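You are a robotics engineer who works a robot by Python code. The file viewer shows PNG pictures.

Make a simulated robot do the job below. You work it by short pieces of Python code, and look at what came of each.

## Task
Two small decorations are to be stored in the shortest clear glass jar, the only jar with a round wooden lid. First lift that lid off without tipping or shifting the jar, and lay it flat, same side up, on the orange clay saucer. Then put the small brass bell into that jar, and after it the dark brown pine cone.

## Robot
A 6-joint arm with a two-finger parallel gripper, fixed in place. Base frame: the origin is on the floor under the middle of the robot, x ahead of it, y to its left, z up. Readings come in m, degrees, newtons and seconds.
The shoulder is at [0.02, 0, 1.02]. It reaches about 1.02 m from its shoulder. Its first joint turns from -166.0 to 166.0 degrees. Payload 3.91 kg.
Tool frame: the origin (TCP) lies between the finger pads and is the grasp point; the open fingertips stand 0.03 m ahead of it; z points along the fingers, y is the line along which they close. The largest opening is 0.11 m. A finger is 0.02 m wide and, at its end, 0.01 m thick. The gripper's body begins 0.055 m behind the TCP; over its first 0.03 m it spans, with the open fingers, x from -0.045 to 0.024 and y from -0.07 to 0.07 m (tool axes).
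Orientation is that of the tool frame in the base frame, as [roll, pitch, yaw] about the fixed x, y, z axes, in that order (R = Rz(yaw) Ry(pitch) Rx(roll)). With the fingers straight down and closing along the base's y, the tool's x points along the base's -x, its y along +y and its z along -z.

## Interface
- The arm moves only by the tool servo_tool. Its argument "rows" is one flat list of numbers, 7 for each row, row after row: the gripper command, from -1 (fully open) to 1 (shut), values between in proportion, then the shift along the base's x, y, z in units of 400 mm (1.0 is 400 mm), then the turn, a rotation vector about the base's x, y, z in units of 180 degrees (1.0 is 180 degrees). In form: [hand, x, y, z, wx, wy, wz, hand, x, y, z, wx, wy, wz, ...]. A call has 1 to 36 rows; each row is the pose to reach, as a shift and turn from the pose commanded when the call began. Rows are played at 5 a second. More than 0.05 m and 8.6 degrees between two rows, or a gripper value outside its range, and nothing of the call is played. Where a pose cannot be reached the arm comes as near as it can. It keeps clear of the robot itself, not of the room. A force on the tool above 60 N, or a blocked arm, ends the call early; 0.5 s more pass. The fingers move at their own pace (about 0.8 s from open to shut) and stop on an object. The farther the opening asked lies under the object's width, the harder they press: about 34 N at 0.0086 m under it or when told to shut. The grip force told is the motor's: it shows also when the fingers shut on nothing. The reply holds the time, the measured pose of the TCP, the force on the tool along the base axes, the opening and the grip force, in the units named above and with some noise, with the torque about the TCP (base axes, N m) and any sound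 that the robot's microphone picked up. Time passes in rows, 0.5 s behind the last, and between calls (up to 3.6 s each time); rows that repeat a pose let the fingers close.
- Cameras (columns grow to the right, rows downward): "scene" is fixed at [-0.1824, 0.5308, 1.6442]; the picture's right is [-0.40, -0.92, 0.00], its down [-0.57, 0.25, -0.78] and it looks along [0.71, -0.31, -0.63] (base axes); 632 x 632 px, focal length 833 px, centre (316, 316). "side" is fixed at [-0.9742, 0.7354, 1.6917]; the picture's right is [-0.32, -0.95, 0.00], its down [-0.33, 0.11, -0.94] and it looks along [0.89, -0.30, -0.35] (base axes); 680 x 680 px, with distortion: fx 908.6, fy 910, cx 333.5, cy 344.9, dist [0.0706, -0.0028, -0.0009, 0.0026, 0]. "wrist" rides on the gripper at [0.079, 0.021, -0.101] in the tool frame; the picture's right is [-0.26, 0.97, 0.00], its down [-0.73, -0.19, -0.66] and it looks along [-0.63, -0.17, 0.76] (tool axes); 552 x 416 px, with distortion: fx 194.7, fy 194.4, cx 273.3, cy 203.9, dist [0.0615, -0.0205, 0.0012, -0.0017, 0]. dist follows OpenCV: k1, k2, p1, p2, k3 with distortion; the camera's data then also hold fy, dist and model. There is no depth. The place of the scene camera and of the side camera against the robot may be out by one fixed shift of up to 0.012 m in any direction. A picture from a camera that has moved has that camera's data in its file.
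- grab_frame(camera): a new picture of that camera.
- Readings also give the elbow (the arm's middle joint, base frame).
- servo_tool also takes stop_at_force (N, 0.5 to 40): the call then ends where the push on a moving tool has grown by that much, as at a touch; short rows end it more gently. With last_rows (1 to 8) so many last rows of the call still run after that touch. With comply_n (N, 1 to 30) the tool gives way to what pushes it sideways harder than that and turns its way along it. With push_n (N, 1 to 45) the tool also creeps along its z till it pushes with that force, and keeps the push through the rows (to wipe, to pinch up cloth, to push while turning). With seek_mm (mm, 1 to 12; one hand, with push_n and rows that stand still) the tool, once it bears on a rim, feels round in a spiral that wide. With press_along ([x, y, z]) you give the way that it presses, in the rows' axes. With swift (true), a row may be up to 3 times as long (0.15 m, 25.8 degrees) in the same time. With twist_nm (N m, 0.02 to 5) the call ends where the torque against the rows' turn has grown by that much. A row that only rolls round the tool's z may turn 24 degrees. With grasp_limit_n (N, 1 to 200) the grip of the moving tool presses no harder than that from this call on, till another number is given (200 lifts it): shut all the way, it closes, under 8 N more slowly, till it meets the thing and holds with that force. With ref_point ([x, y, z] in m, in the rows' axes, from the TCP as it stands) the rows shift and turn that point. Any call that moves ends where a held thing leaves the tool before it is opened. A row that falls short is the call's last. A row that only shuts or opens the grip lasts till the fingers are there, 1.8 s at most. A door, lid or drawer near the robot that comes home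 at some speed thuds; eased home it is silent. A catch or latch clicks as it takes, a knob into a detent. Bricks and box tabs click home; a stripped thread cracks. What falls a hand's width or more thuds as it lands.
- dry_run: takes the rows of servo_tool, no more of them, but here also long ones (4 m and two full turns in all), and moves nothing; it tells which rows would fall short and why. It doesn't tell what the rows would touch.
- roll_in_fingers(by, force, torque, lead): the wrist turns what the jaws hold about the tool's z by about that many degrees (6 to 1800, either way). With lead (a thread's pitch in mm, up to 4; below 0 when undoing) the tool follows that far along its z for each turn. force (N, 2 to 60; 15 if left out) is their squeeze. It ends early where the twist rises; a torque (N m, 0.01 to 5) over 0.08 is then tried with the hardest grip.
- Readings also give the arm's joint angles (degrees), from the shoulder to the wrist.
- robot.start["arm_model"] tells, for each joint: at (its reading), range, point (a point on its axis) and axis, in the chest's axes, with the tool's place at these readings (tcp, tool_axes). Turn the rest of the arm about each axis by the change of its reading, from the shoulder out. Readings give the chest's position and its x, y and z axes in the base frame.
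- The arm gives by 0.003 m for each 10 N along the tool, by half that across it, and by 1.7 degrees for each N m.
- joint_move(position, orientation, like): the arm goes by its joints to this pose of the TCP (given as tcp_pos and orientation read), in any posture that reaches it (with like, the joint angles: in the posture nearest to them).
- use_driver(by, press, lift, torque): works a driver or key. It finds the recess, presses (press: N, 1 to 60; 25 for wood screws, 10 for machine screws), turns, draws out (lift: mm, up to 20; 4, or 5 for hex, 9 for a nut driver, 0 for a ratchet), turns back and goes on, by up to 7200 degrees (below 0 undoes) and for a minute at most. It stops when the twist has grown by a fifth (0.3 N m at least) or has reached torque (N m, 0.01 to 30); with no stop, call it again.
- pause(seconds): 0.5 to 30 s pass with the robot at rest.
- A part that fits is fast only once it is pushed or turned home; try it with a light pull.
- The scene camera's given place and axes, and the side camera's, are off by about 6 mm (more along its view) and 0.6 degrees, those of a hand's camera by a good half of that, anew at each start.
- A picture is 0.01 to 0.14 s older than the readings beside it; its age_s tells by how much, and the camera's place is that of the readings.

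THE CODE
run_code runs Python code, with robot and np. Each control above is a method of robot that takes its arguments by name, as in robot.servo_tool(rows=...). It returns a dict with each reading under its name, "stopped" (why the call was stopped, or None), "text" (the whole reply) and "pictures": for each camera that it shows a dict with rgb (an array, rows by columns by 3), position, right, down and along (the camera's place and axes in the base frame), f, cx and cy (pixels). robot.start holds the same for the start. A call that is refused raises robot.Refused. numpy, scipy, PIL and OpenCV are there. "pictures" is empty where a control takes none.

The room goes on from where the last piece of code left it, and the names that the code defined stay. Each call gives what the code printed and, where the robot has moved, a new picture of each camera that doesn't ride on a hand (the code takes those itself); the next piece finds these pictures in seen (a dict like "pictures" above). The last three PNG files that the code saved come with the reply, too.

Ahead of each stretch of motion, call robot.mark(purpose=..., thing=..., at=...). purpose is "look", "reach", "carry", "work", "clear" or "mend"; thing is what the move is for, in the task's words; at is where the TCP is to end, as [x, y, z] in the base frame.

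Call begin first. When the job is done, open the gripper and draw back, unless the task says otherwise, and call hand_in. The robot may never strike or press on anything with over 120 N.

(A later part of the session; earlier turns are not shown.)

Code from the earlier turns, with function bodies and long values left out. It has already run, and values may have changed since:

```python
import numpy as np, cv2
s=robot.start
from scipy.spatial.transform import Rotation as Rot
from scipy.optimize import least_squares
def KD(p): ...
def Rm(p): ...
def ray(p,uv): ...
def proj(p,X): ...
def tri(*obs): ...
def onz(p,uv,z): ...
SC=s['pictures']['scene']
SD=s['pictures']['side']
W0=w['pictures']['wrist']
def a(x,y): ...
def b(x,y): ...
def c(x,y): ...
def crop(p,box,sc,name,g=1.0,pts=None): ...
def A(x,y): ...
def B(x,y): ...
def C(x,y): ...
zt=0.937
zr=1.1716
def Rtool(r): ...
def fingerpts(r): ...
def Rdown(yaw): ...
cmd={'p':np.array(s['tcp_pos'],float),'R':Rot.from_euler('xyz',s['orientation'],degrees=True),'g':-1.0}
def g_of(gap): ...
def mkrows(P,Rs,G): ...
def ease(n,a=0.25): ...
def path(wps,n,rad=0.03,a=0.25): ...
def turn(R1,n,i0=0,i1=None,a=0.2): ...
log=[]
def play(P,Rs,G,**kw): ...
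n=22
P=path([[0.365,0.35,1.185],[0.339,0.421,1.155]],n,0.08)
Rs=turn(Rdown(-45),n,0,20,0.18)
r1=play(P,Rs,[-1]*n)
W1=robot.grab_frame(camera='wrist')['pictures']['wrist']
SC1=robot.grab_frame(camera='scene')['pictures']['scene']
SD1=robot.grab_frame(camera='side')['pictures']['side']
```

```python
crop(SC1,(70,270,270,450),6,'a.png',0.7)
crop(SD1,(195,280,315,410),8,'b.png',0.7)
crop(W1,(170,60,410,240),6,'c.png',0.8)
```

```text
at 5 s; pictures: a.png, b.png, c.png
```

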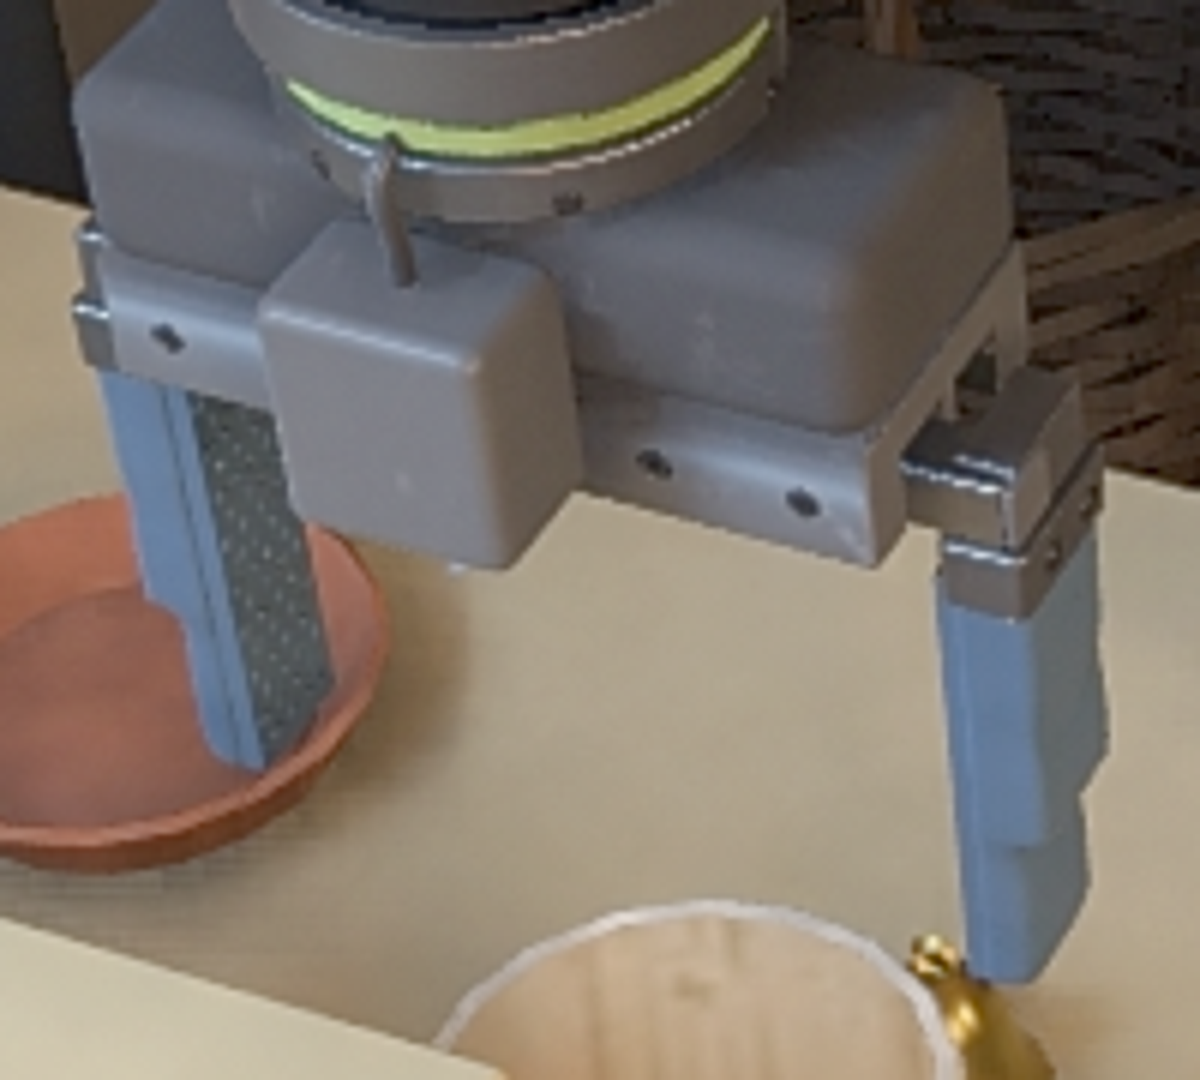

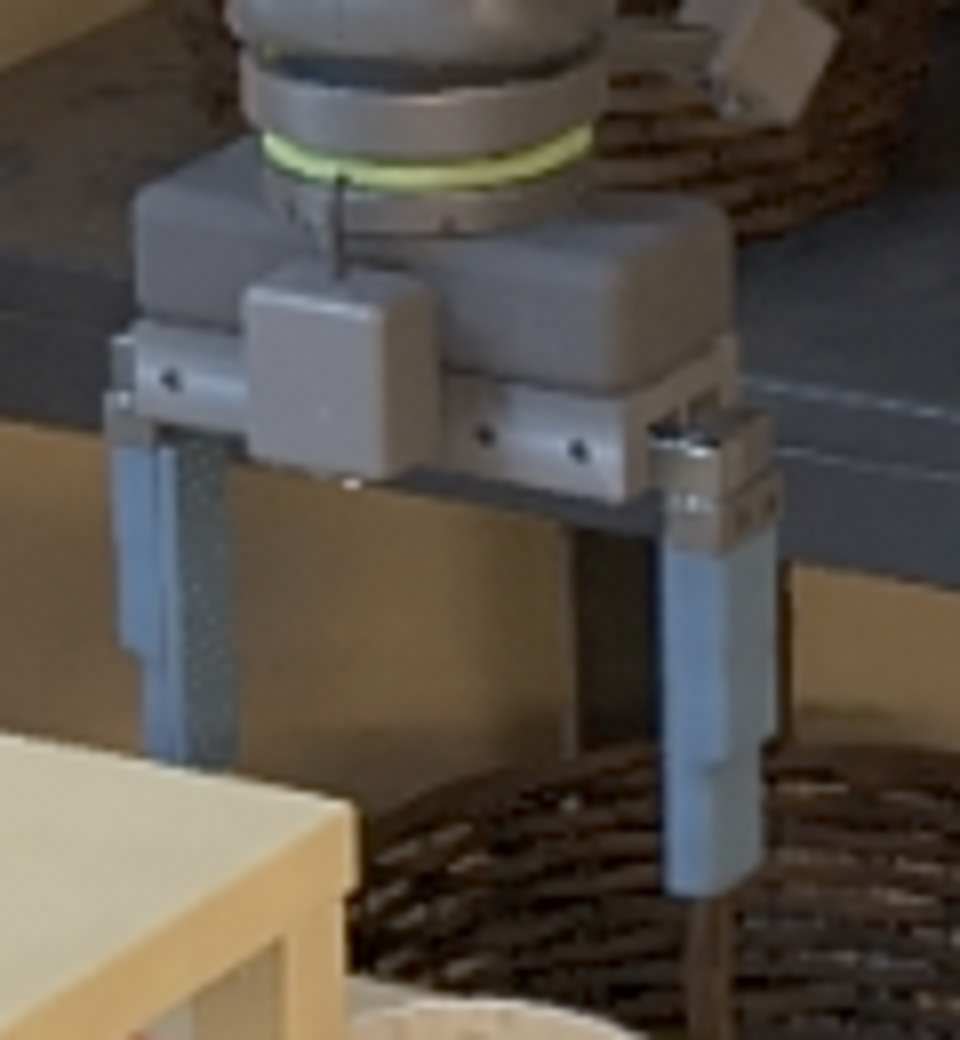

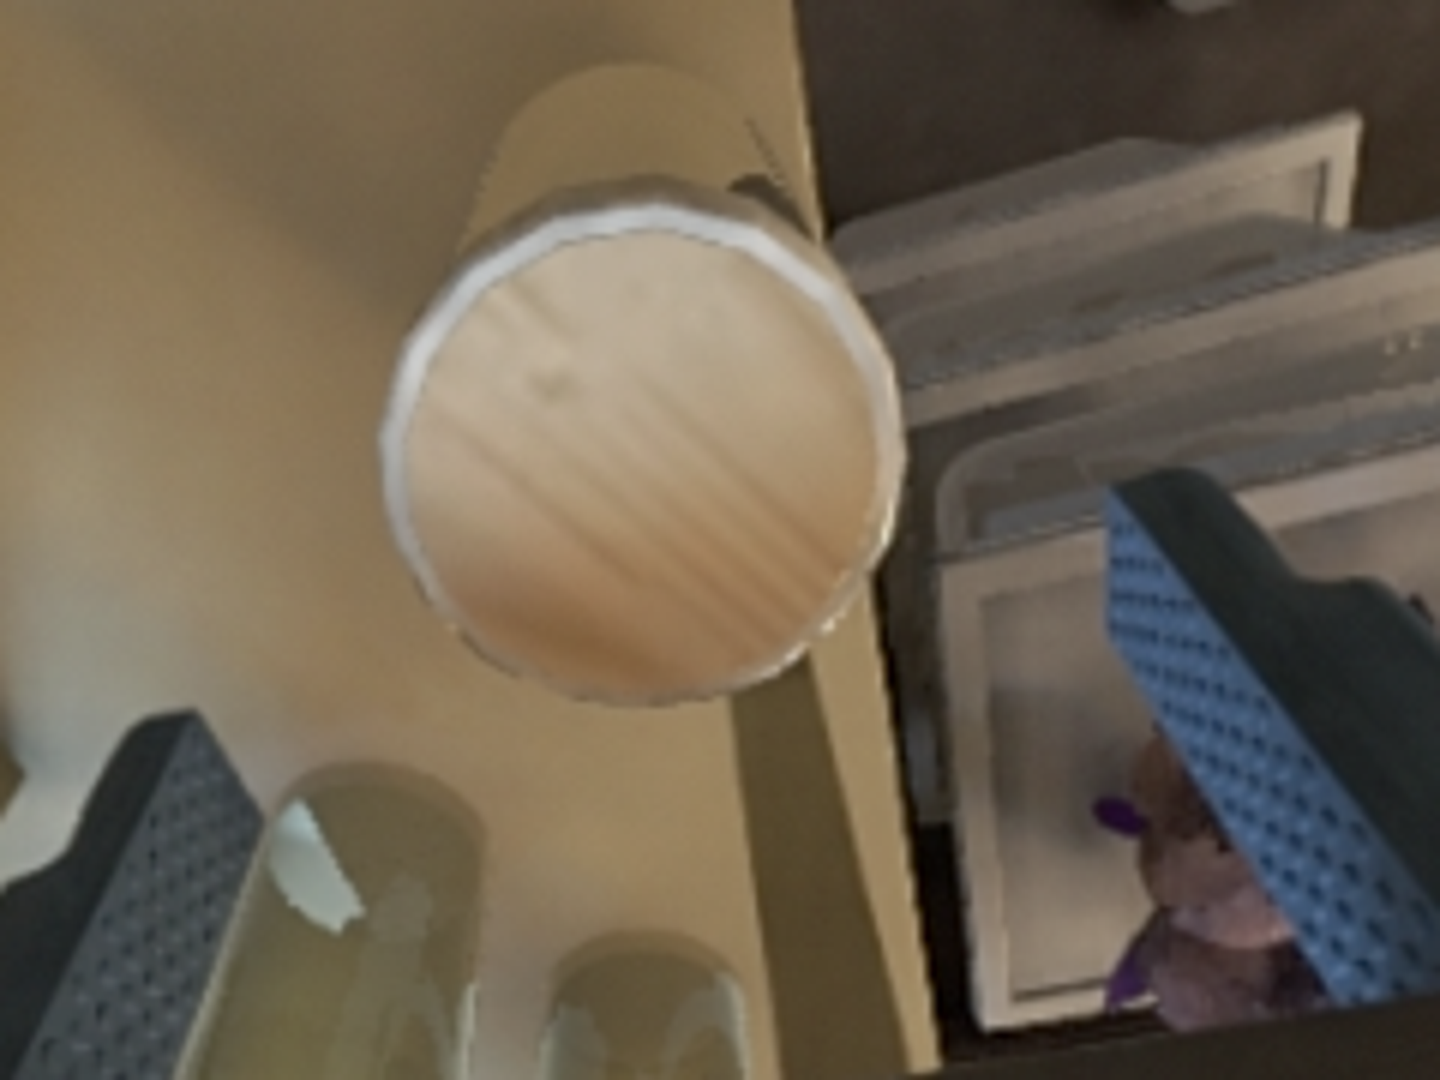

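```python
def cr(x0,y0,sc): return lambda x,y:(x0+x/sc-.5,y0+y/sc-.5)
for p,nm,r in [(SC,'scene',s),(SD,'side',s),(W0,'wrist',s),(SC1,'scene',r1),(SD1,'side',r1),(W1,'wrist',r1)]:
    p['name']=nm;p['r']=r
def fix(p,cal=None):
    cal=CAL if cal is None else cal
    e=cal[p['name']];R=Rm(p);q=dict(p)
    q['position']=p['position']+R.T@e[:3]
    R2=Rot.from_rotvec(e[3:6]).as_matrix()@R
    q['right'],q['down'],q['along']=R2
    return q
G=[]
def addg(p,f,L):
    for k,uv in L:G.append((p,k,f(*uv)))
addg(SC,cr(430,40,5),[(('s',1,1,1),(352,270)),(('s',1,1,2),(461,249)),(('f',-1,-1),(641,592)),(('f',1,-1),(708,641)),(('f',1,1),(186,768))])
addg(SD,cr(390,190,8),[(('s',1,1,1),(265,304)),(('s',1,1,2),(360,296)),(('s',1,-1,2),(587,280)),(('s',1,-1,1),(680,273)),(('f',-1,-1),(622,678)),(('f',1,-1),(665,700)),(('f',1,1),(177,742))])
for Wp in (W0,W1):
    addg(Wp,cr(100,120,3),[(('s',1,-1,1),(102,516)),(('s',1,-1,2),(270,489)),(('s',1,1,2),(744,417)),(('s',1,1,1),(988,385))])
    addg(Wp,cr(170,60,6),[(('f',1,-1),(193,708)),(('f',-1,-1),(264,820)),(('f',1,1),(1108,487)),(('f',-1,1),(1108,635))])
addg(SC1,cr(70,270,6),[(('s',-1,-1,1),(168,337)),(('s',-1,1,2),(654,463)),(('s',-1,1,1),(802,501)),(('f',-1,-1),(263,770)),(('f',1,-1),(333,688)),(('f',-1,1),(970,975))])
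addg(SD1,cr(195,280,8),[(('s',-1,-1,1),(171,379)),(('s',-1,1,2),(485,434)),(('s',-1,1,1),(578,450)),(('f',-1,1),(668,893))])
w1=cr(170,60,6)
PT={'knot':[(SC,A(362,177)),(SD,B(314,155)),(W0,C(1077,118)),(W1,w1(552,385))],
    'corner':[(SC,cr(280,325,12)(700,528)),(SD,b(968,283)),(W0,C(28,705))],
    'riser':[(SC,A(175,262)),(SD1,cr(195,280,8)(352,802))],
    'riser2':[(SD,(93,351)),(W1,c(116,618))],
    'belltop':[(SC,A(603,140)),(W0,C(513,447))]}
CI={'lid':[(SC,[A(*u) for u in [(105,232),(150,172),(215,125),(290,97),(375,88),(460,100),(540,130),(595,180),(630,245),(612,345),(560,410),(480,465),(400,492),(300,497),(210,485)]]),
           (W1,[w1(*u) for u in [(380,440),(402,352),(460,280),(545,222),(650,205),(755,225),(838,282),(890,365),(905,455),(888,545),(850,610),(790,665),(720,697),(640,706),(560,692),(490,660),(430,600),(392,520)]]),
           (W0,[C(*u) for u in [(980,5),(957,80),(960,140),(978,185),(1015,210),(1065,213),(1110,198),(1155,175)]]),
           (SD,[B(*u) for u in [(200,140),(260,122),(330,117),(400,127),(460,152),(500,195)]])],
    'saucer':[(SC,[a(*u) for u in [(79,225),(95,185),(135,152),(190,130),(240,124),(290,132),(330,160),(345,195)]]),
           (W0,[C(*u) for u in [(820,690),(808,730),(770,775),(720,812),(660,835),(610,838),(570,822),(808,652),(770,635)]]),
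           (W1,[c(*u) for u in [(190,60),(193,95),(182,125),(150,137),(110,132),(70,112),(30,80),(5,50)]])]}
X0={k:tri(*v)[0] for k,v in PT.items()}
C0={'lid':[.338,.428,1.07,.042],'saucer':[.6,.48,.955,.055]}
def unpack(q):
    cal={'scene':q[0:6],'side':q[6:12],'wrist':q[12:18]};g=q[18:25];i=25
    X={};Cc={}
    for k in PT:X[k]=q[i:i+3];i+=3
    for k in CI:Cc[k]=q[i:i+4];i+=4
    return cal,g,X,Cc
def res(q,verbose=False):
    cal,g,X,Cc=unpack(q);out=[]
    for k,(st,sr) in {'scene':(.008,.5),'side':(.008,.5),'wrist':(.003,.3)}.items():
        out+=list(cal[k][:3]/st)+list(np.degrees(cal[k][3:])/sr)
    out+=[(g[4]-.01)/.001,(g[5]-.0555)/.001,(g[6]-.03)/.001]
    for p,k,uv in G:
        t=[k[1]*g[0],k[2]*g[k[3]],g[3]] if k[0]=='s' else [k[1]*g[4],k[2]*(g[5]-.0549+p['r']['finger_gap']/2),g[6]]
        e=(proj(fix(p,cal),Rtool(p['r'])@t+p['r']['tcp_pos'])[0]-uv)
        if verbose:print(p['name'],k,e.round(1))
        out+=list(e/((.4 if k[0]=='s' else .7)*(2 if p['name']=='wrist' else 1)))
    for k,v in PT.items():
        for p,uv in v:
            e=proj(fix(p,cal),X[k])[0]-uv
            if verbose:print(k,p['name'],e.round(1))
            out+=list(e/.6)
    for k,v in CI.items():
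        for p,L in v:
            f=fix(p,cal);P=np.array([onz(f,u,Cc[k][2]) for u in L])
            e=(np.hypot(*(P[:,:2]-Cc[k][:2]).T)-Cc[k][3])
            if verbose:print(k,p['name'],(e*1000).round(1))
            out+=list(e/.0015)
    return np.array(out)
def bundle(verbose=True):
    global CAL
    q0=np.r_[np.zeros(18),[.024,.055,.03,-.062,.01,.0555,.03],np.concatenate([tri(*v)[0] for v in PT.values()]),np.concatenate([C0[k] for k in CI])]
    so=least_squares(res,q0,x_scale=.001,loss='soft_l1',f_scale=2)
    res(so.x,verbose);CAL,g,X,Cc=unpack(so.x)
    sd=unpack(np.sqrt(np.diag(np.linalg.inv(so.jac.T@so.jac))))
    np.set_printoptions(precision=4,suppress=True)
    for k in CAL:print(k,CAL[k][:3],np.degrees(CAL[k][3:]))
    print(g)
    for k in X:print(k,X[k],sd[2][k])
    for k in Cc:print(k,Cc[k],sd[3][k])
    return X,Cc
X,Cc=bundle()
```

```text
scene ('s', 1, 1, 1) [0.1 0.2]
scene ('s', 1, 1, 2) [0. 0.]
scene ('f', -1, -1) [-0.2  0. ]
scene ('f', 1, -1) [-0.4 -0.4]
scene ('f', 1, 1) [-0.4 -0.2]
side ('s', 1, 1, 1) [-0.   0.1]
side ('s', 1, 1, 2) [-0.1  0.2]
side ('s', 1, -1, 2) [ 0.  -0.1]
side ('s', 1, -1, 1) [-0.1 -0.1]
side ('f', -1, -1) [ 0.2 -0.4]
side ('f', 1, -1) [ 0.1 -0.1]
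side ('f', 1, 1) [-0.3  0.5]
wrist ('s', 1, -1, 1) [-1.9 -4.3]
wrist ('s', 1, -1, 2) [-2.3 -4.6]
wrist ('s', 1, 1, 2) [-3.3 -4.5]
wrist ('s', 1, 1, 1) [-4.1 -4.7]
wrist ('f', 1, -1) [-0.8 -3.1]
wrist ('f', -1, -1) [-0.8 -2.4]
wrist ('f', 1, 1) [-0.9 -3.4]
wrist ('f', -1, 1) [-1.2 -2.9]
wrist ('s', 1, -1, 1) [3.1 5.5]
wrist ('s', 1, -1, 2) [2.7 5.4]
wrist ('s', 1, 1, 2) [2.1 6.4]
wrist ('s', 1, 1, 1) [1.5 6.8]
wrist ('f', 1, -1) [1.  1.2]
wrist ('f', -1, -1) [0.9 1.4]
wrist ('f', 1, 1) [0.9 1. ]
wrist ('f', -1, 1) [0.5 1. ]
scene ('s', -1, -1, 1) [-0.3 -0.2]
scene ('s', -1, 1, 2) [ 0.1 -0. ]
scene ('s', -1, 1, 1) [0.1 0.1]
scene ('f', -1, -1) [-0.   0.4]
scene ('f', 1, -1) [-0.  -0.4]
scene ('f', -1, 1) [-0.3 -0.1]
side ('s', -1, -1, 1) [ 0.  -0.1]
side ('s', -1, 1, 2) [ 0.  -0.1]
side ('s', -1, 1, 1) [ 0.2 -0. ]
side ('f', -1, 1) [ 0.1 -0.1]
knot scene [ 0.1 -0. ]
knot side [-0.3  0.3]
knot wrist [0.1 0.5]
knot wrist [0.4 0.1]
corner scene [0.4 0.5]
corner side [0.2 0. ]
corner wrist [1.6 1.5]
riser scene [ 0. -0.]
riser side [-0.1 -0. ]
riser2 side [-0.  -0.1]
riser2 wrist [ 0. -0.]
belltop scene [0.4 0.4]
belltop wrist [0.7 1. ]
lid scene [-0.6  0.1  0.6  0.5 -0.2 -1.1 -0.7 -0.8  0.3  0.1 -0.4 -0.2 -0.3 -0.9
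  0.1]
lid wrist [ 0.9  0.8 -0.2 -0.1 -0.6 -0.2  0.1  0.3  0.4  0.7  0.7  0.6  0.3 -0.4
 -0.6  0.   0.1  0.2]
lid wrist [ 0.6  0.9 -0.1 -0.   0.1  0.3 -0.2  0.1]
lid side [-2.5  0.5  1.5  0.4 -1.2 -0.5]
saucer scene [-0.   0.3 -0.5 -0.7 -0.6 -0.3 -0.4  1. ]
saucer wrist [-0.5  0.9  1.   1.6  0.5 -0.7 -0.2 -0.9 -0.7]
saucer wrist [ 0.7  0.7  0.8 -0.9 -0.8 -0.9 -0.1  0.9]
scene [ 0.0025 -0.0015  0.0175] [ 0.2058 -0.6405 -0.4008]
side [ 0.0024 -0.0017  0.004 ] [ 0.1499 -0.2909  0.0776]
wrist [-0.003  -0.      0.0063] [ 0.2529 -0.3305 -0.1956]
[ 0.0224  0.0459  0.0252 -0.0647  0.0097  0.0559  0.0297]
knot [0.3572 0.4138 1.0716] [0.0005 0.0004 0.0012]
corner [0.5106 0.1818 0.9361] [0.0028 0.0014 0.0028]
riser [0.2642 0.4577 1.1664] [0.0019 0.0006 0.002 ]
riser2 [0.4614 0.6519 1.1645] [0.0011 0.0013 0.0013]
belltop [0.4377 0.3527 0.9749] [0.0014 0.0007 0.0019]
lid [0.3369 0.4215 1.0712 0.041 ] [0.0004 0.0004 0.0011 0.0003]
saucer [0.5974 0.4671 0.9555 0.051 ] [0.0018 0.001  0.0022 0.0006]
at 5 s; pictures: none, as the robot has not moved
```

```python
for p in (W0,W1):
    R=Rtool(p['r']);print(R.T@(p['position']-p['r']['tcp_pos']),Rm(p)@R)
for i in range(4):
    o=robot.grab_frame(camera='wrist');print(o.keys(),o['pictures']['wrist']['position'],o['pictures']['wrist']['along'])
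print(r1['pictures'].keys())
for k,p in r1['pictures'].items():print(k,p['position'])
```

```text
[ 0.0776  0.0217 -0.1027] [[-0.2577  0.9662  0.0031]
 [-0.731  -0.1928 -0.6546]
 [-0.632  -0.1709  0.7559]]
[ 0.0805  0.0208 -0.1005] [[-0.2594  0.9657 -0.0003]
 [-0.7286 -0.1959 -0.6563]
 [-0.6339 -0.1701  0.7545]]
dict_keys(['stopped', 'text', 'taken', 'pictures']) [0.38   0.3505 1.2577] [-0.327   0.5672 -0.7559]
dict_keys(['stopped', 'text', 'taken', 'pictures']) [0.38   0.3505 1.2577] [-0.327   0.5672 -0.7559]
dict_keys(['stopped', 'text', 'taken', 'pictures']) [0.38   0.3505 1.2577] [-0.327   0.5672 -0.7559]
dict_keys(['stopped', 'text', 'taken', 'pictures']) [0.38   0.3505 1.2577] [-0.327   0.5672 -0.7559]
dict_keys([])
at 5 s; pictures: none, as the robot has not moved
```

```python
CT=np.array([0.079,0.0212,-0.1014]);RCT=Rot.from_matrix((Rm(W0)@Rtool(s)+Rm(W1)@Rtool(r1))/2).as_matrix()
def pose_from(Wp,r):
    R=Rot.from_matrix(Rm(Wp).T@RCT)
    return {'tcp_pos':Wp['position']-R.as_matrix()@CT,'orientation':R.as_euler('xyz',degrees=True),'finger_gap':r['finger_gap']}
q0=pose_from(W0,s);q1=pose_from(W1,r1);print(q0,q1)
for p in (SC,SD,W0):p['r']=q0
for p in (SC1,SD1,W1):p['r']=q1
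X,Cc=bundle(True)
def circ(cx,cy,z,r,n=60):
    t=np.linspace(0,2*np.pi,n,endpoint=False);return np.c_[cx+r*np.cos(t),cy+r*np.sin(t),np.full(n,z)]
L=Cc['lid'];zt=X['corner'][2]
cs=[circ(*L),circ(L[0],L[1],L[2]-.014,L[3]),circ(L[0],L[1],zt,L[3])]
S=Cc['saucer']
crop(fix(SC),(125,405,265,590),6,'a.png',0.8,cs)
crop(fix(SD),(215,390,305,510),8,'b.png',0.8,cs)
crop(fix(SC),(35,340,150,425),9,'c.png',0.8,[circ(*S),circ(S[0],S[1],zt+.004,.038),circ(S[0],S[1],S[2],S[3]-.003)])
```

```text
{'tcp_pos': array([0.3594, 0.0876, 1.2947]), 'orientation': array([ 179.8777,    0.0133, -179.8467]), 'finger_gap': 0.1098} {'tcp_pos': array([0.3391, 0.4212, 1.1562]), 'orientation': array([179.8224,  -0.0133, -45.1533]), 'finger_gap': 0.1098}
scene ('s', 1, 1, 1) [0.1 0.1]
scene ('s', 1, 1, 2) [ 0.1 -0. ]
scene ('f', -1, -1) [-0.3  0.1]
scene ('f', 1, -1) [-0.6 -0.4]
scene ('f', 1, 1) [-0.8 -0.5]
side ('s', 1, 1, 1) [-0.  -0.1]
side ('s', 1, 1, 2) [-0.1  0.1]
side ('s', 1, -1, 2) [ 0.  -0.1]
side ('s', 1, -1, 1) [-0.1 -0. ]
side ('f', -1, -1) [ 0.1 -0.3]
side ('f', 1, -1) [-0.  -0.1]
side ('f', 1, 1) [-0.4  0.4]
wrist ('s', 1, -1, 1) [-0.1  0.3]
wrist ('s', 1, -1, 2) [-0.1 -0. ]
wrist ('s', 1, 1, 2) [-0.1  0.1]
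wrist ('s', 1, 1, 1) [-0.1 -0. ]
wrist ('f', 1, -1) [ 0.2 -0.7]
wrist ('f', -1, -1) [ 0.1 -0.2]
wrist ('f', 1, 1) [ 0.3 -1.2]
wrist ('f', -1, 1) [-0.  -0.8]
wrist ('s', 1, -1, 1) [-0.1  0.2]
wrist ('s', 1, -1, 2) [-0.1 -0. ]
wrist ('s', 1, 1, 2) [-0.1  0.1]
wrist ('s', 1, 1, 1) [-0.1 -0.1]
wrist ('f', 1, -1) [ 0.2 -0.7]
wrist ('f', -1, -1) [ 0.1 -0.2]
wrist ('f', 1, 1) [ 0.3 -1.2]
wrist ('f', -1, 1) [-0.  -0.8]
scene ('s', -1, -1, 1) [-0.  -0.3]
scene ('s', -1, 1, 2) [0.1 0.1]
scene ('s', -1, 1, 1) [0.  0.3]
scene ('f', -1, -1) [0.1 0.2]
scene ('f', 1, -1) [ 0.2 -0.6]
scene ('f', -1, 1) [-0.4 -0. ]
side ('s', -1, -1, 1) [0.1 0.1]
side ('s', -1, 1, 2) [0.1 0.1]
side ('s', -1, 1, 1) [0.2 0.1]
side ('f', -1, 1) [0.1 0.1]
knot scene [-0.1 -0. ]
knot side [-0.4  0.1]
knot wrist [-0.   0.6]
knot wrist [0.6 0. ]
corner scene [0.4 0.5]
corner side [ 0.3 -0. ]
corner wrist [1.9 1.9]
riser scene [ 0. -0.]
riser side [-0. -0.]
riser2 side [-0.1 -0.4]
riser2 wrist [ 0.1 -0.1]
belltop scene [0.5 0.5]
belltop wrist [0.8 1.1]
lid scene [-0.9 -0.1  0.5  0.6 -0.  -0.8 -0.3 -0.4  0.6  0.3 -0.2 -0.1 -0.2 -0.9
  0. ]
lid wrist [ 1.1  0.9 -0.1 -0.2 -0.7 -0.4 -0.1  0.1  0.2  0.5  0.5  0.6  0.3 -0.3
 -0.5  0.2  0.3  0.4]
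lid wrist [ 0.5  0.7 -0.3 -0.2 -0.   0.2 -0.2  0.2]
lid side [-2.9  0.3  1.5  0.5 -1.1 -0.3]
saucer scene [ 0.1  0.3 -0.5 -0.7 -0.5 -0.2 -0.5  0.9]
saucer wrist [-0.4  0.9  0.9  1.6  0.5 -0.7 -0.2 -0.8 -0.7]
saucer wrist [ 0.6  0.7  0.8 -0.9 -0.8 -1.  -0.2  0.8]
scene [ 0.0025 -0.0007  0.0182] [ 0.0689 -0.6443 -0.1711]
side [0.0042 0.0039 0.0055] [-0.0994 -0.2224  0.2826]
wrist [-0.0031  0.0002  0.0062] [ 0.1997 -0.3166 -0.2522]
[ 0.0228  0.0459  0.0252 -0.0647  0.0097  0.0559  0.0294]
knot [0.3572 0.4134 1.0724] [0.0005 0.0004 0.0012]
corner [0.51   0.1819 0.939 ] [0.0031 0.0015 0.003 ]
riser [0.265  0.457  1.1658] [0.0019 0.0006 0.002 ]
riser2 [0.4617 0.6517 1.1644] [0.0011 0.0013 0.0013]
belltop [0.4374 0.3521 0.9765] [0.0014 0.0007 0.002 ]
lid [0.337  0.4211 1.0719 0.0409] [0.0004 0.0004 0.0012 0.0003]
saucer [0.5969 0.4664 0.9566 0.0508] [0.0017 0.001  0.0022 0.0005]
at 5 s; pictures: a.png, b.png, c.png
```

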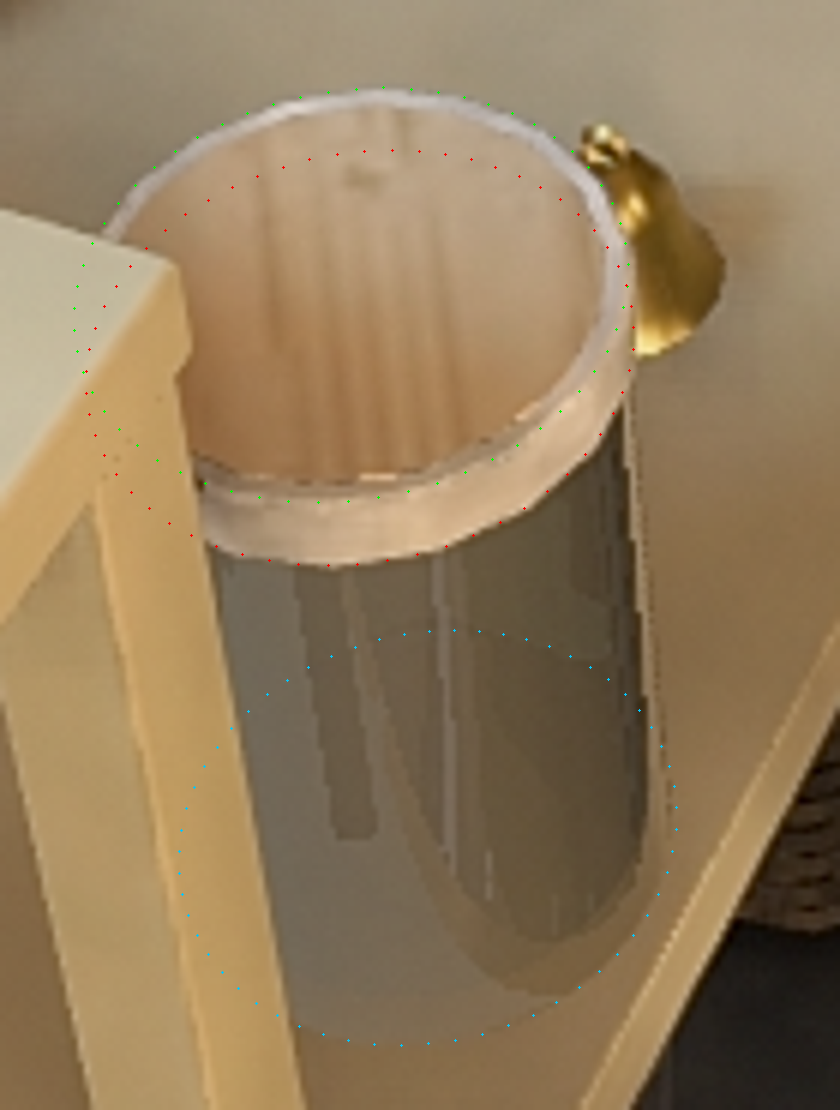

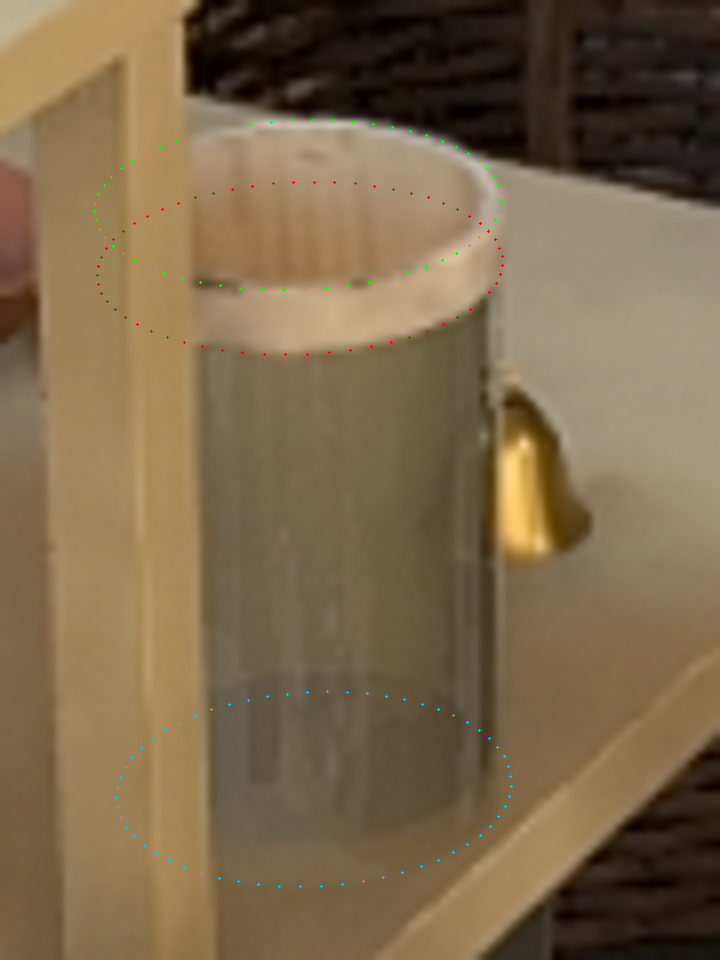

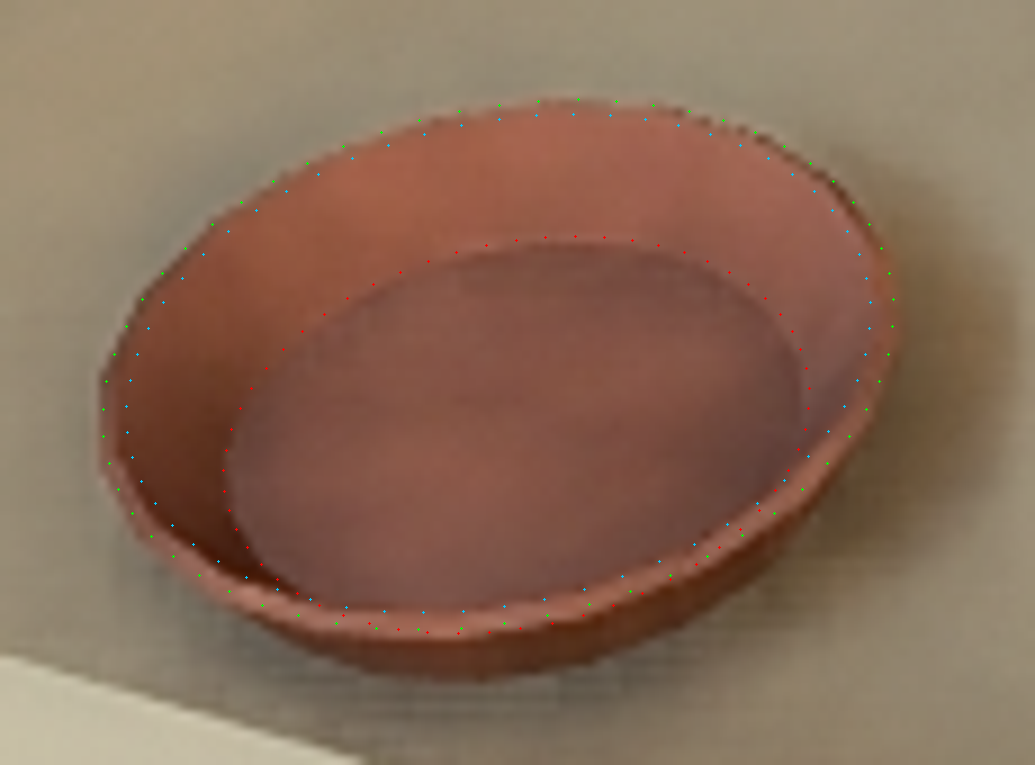

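```python
def snap(r):
    o={k:robot.grab_frame(camera=k)['pictures'][k] for k in('scene','side','wrist')}
    q=pose_from(o['wrist'],r)
    for k in o:o[k]['name']=k;o[k]['r']=q
    print('cam pose',q);return o['scene'],o['side'],o['wrist']
n=6;tgt=[0.337,0.421,1.0922]
robot.mark(purpose='reach',thing='round wooden lid',at=tgt)
r2=play(path([tgt],n,a=0.4),[cmd['R']]*n,[g_of(0.1)]*n)
SC2,SD2,W2=snap(r2)
crop(fix(SC2),(100,370,280,540),6,'a.png',0.8)
crop(fix(SD2),(215,370,305,470),8,'b.png',0.8)
crop(fix(W2),(150,70,420,260),5,'c.png',0.8,[circ(*L)])
```

```text
time: 6.7
tcp_pos: [0.3357, 0.4217, 1.0936]
orientation: [179.9, -0.1, -45.1]
wrist_force: [-0.4, -0.3, 0.0]
torque: [-0.01, 0.0, 0.0]
finger_gap: 0.0999
gripper_force: 0.0
joint angles: [-53.2, 24.1, 0.0, 78.6, -0.1, 77.4, -81.8]
elbow: [0.1048, 0.116, 1.416]
joints allow a turn about the tool's z of: [250.0, -90.0]
chest position: [0.0005, -0.0001, 1.02]
chest axes: [[1.0, 0.0, 0.0], [0.0, 1.0, 0.0], [0.0, 0.0, 1.0]]
cam pose {'tcp_pos': array([0.3378, 0.422 , 1.0928]), 'orientation': array([179.9155,  -0.1539, -45.0552]), 'finger_gap': 0.0999}
at 7 s; pictures: scene, side, a.png, b.png, c.png
```

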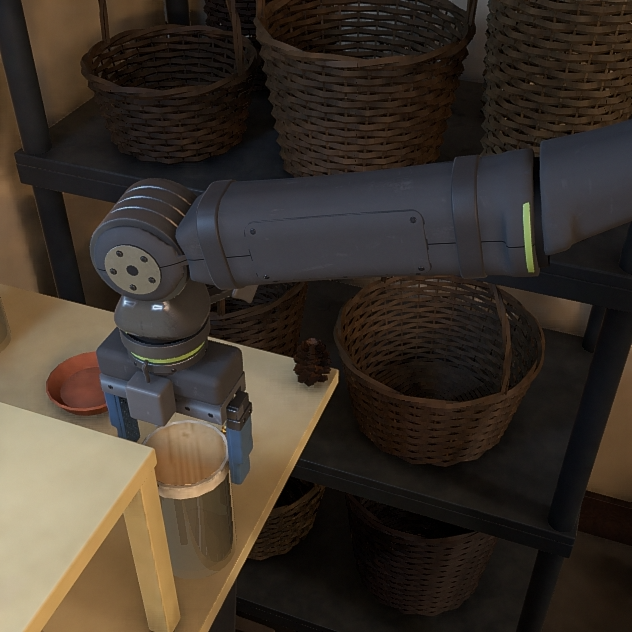

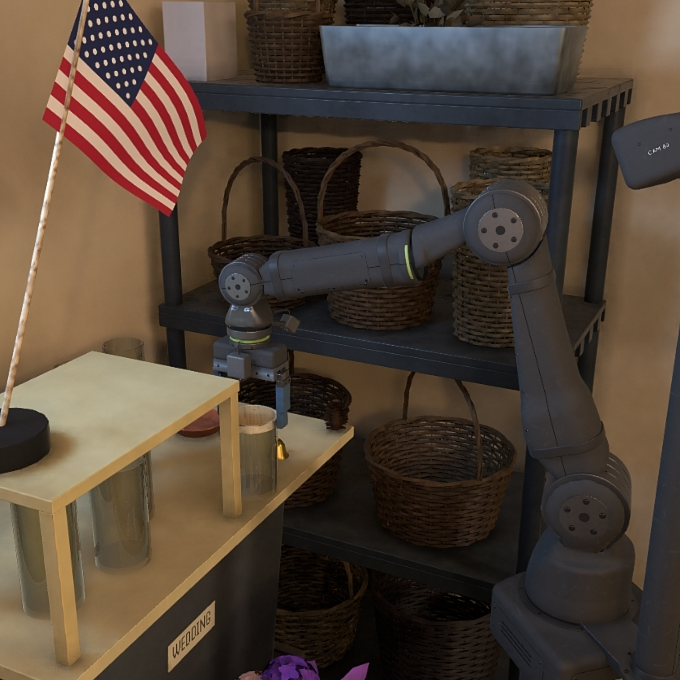

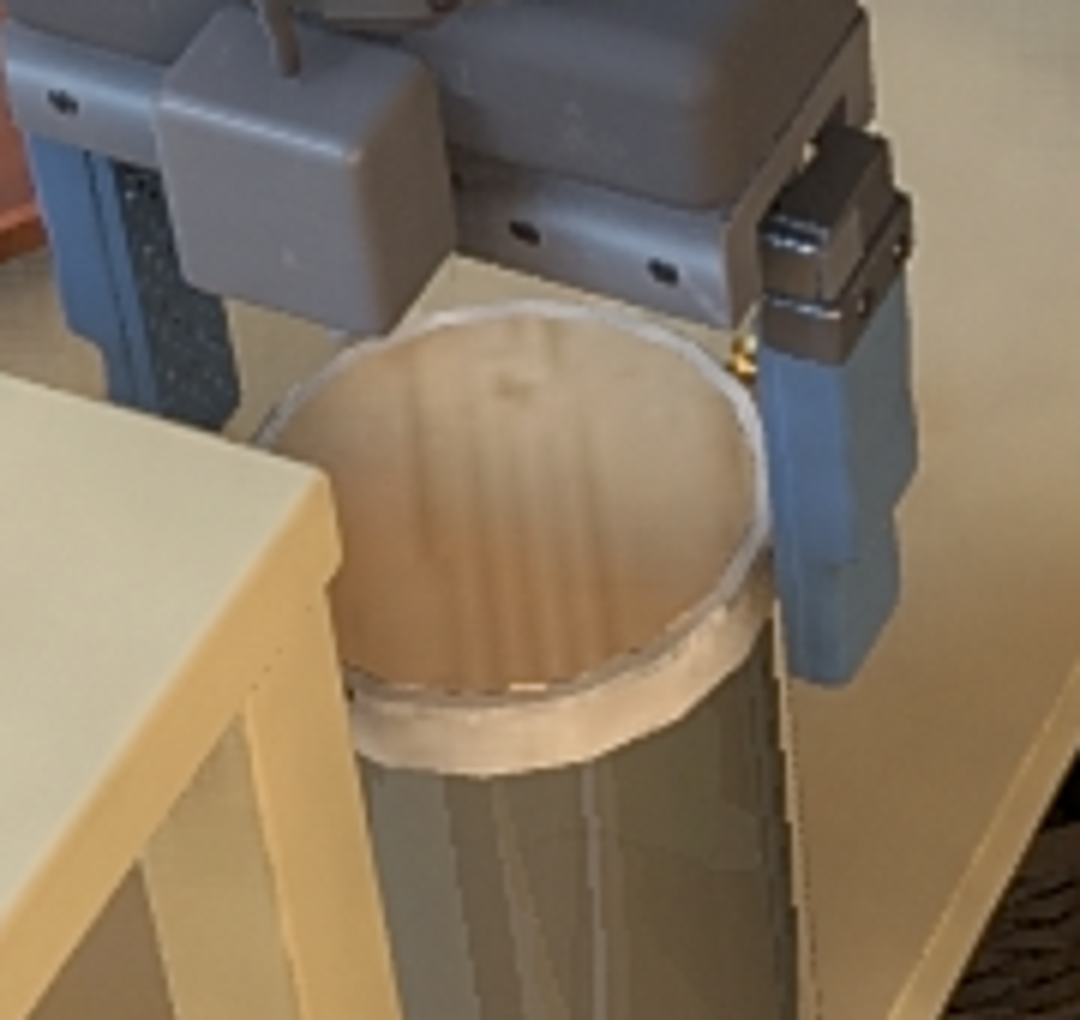

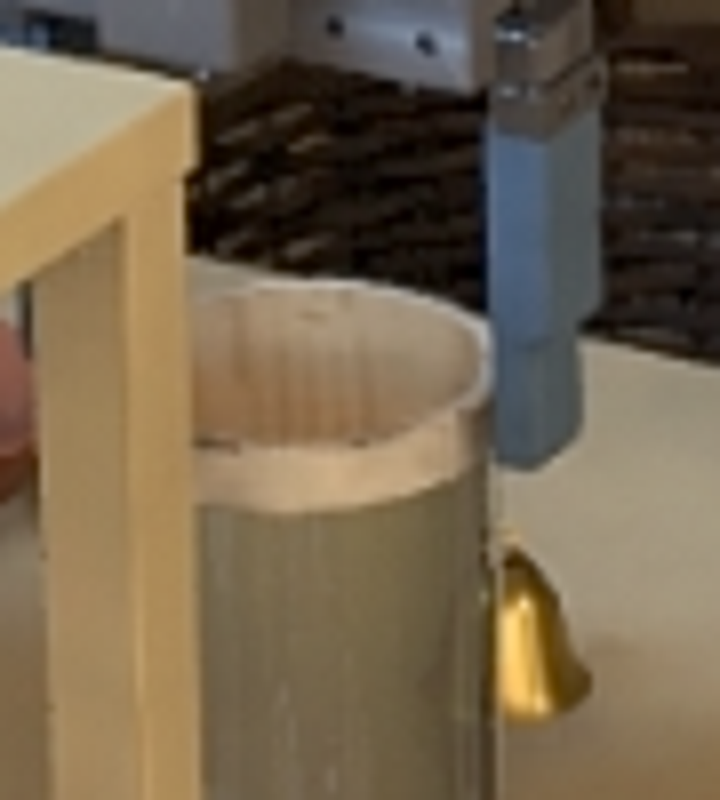

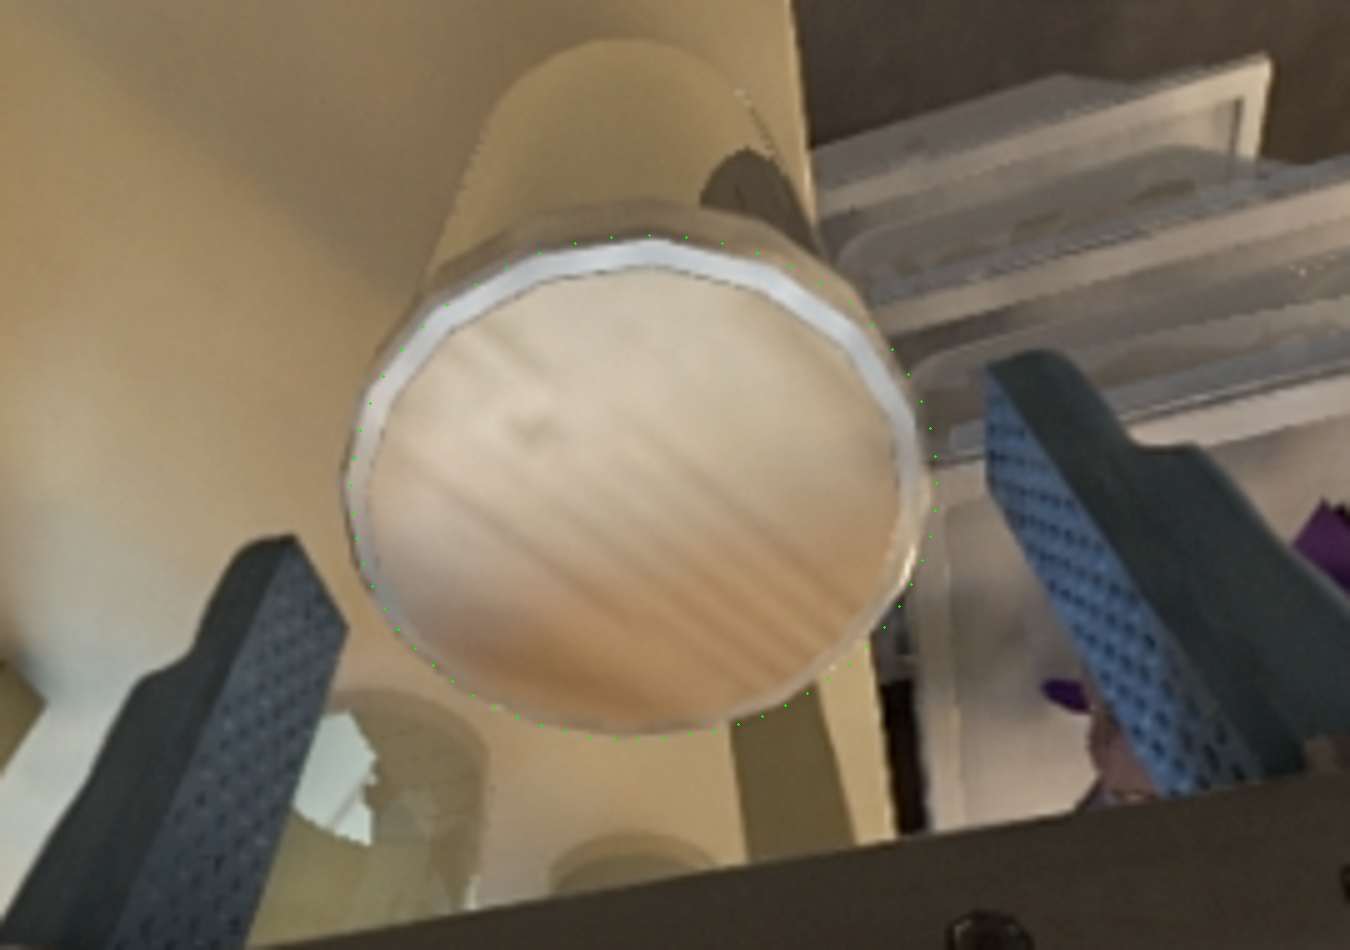

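```python
r3=play([cmd['p']],[cmd['R']],[1.0],grasp_limit_n=18)
SC3,SD3,W3=snap(r3)
if 0.074<r3['finger_gap']<0.086 and r3['gripper_force']>8:
    n=8;tgt=cmd['p']+[0,0,0.035]
    robot.mark(purpose='carry',thing='round wooden lid',at=[float(x) for x in tgt])
    r4=play(path([tgt],n,a=0.5),[cmd['R']]*n,[1.0]*n)
    SC4,SD4,W4=snap(r4)
    crop(fix(SC4),(100,370,280,590),5,'a.png',0.8,cs[1:])
    crop(fix(SD4),(215,360,305,510),7,'b.png',0.8,cs[1:])
    crop(fix(W4),(150,70,420,260),4,'c.png',0.8)
```

```text
time: 7.9
tcp_pos: [0.3357, 0.4217, 1.0935]
orientation: [179.9, -0.1, -45.1]
wrist_force: [-0.3, -0.1, 0.2]
mean force: [-0.13, -0.37, -0.03]
torque: [-0.01, 0.0, -0.01]
finger_gap: 0.083
gripper_force: 16.4
joint angles: [-53.2, 24.1, 0.0, 78.7, -0.1, 77.4, -81.8]
elbow: [0.1048, 0.116, 1.416]
joints allow a turn about the tool's z of: [250.0, -90.0]
chest position: [0.0005, -0.0001, 1.02]
chest axes: [[1.0, 0.0, 0.0], [0.0, 1.0, 0.0], [0.0, 0.0, 1.0]]
cam pose {'tcp_pos': array([0.3377, 0.422 , 1.0927]), 'orientation': array([179.9224,  -0.1588, -45.0492]), 'finger_gap': 0.083}
time: 9.8
tcp_pos: [0.3396, 0.4208, 1.1284]
orientation: [179.9, -0.1, -45.0]
wrist_force: [-0.3, -0.8, -0.8]
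torque: [0.0, -0.01, 0.01]
finger_gap: 0.083
gripper_force: 16.4
joint angles: [-52.9, 22.9, 0.0, 75.1, -0.1, 82.1, -82.0]
elbow: [0.1008, 0.1096, 1.42]
joints allow a turn about the tool's z of: [250.0, -90.0]
chest position: [0.0005, -0.0001, 1.02]
chest axes: [[1.0, 0.0, 0.0], [0.0, 1.0, 0.0], [0.0, 0.0, 1.0]]
cam pose {'tcp_pos': array([0.3381, 0.4206, 1.128 ]), 'orientation': array([179.8651,   0.0029, -45.0512]), 'finger_gap': 0.083}
at 10 s; pictures: scene, side, a.png, b.png, c.png
```

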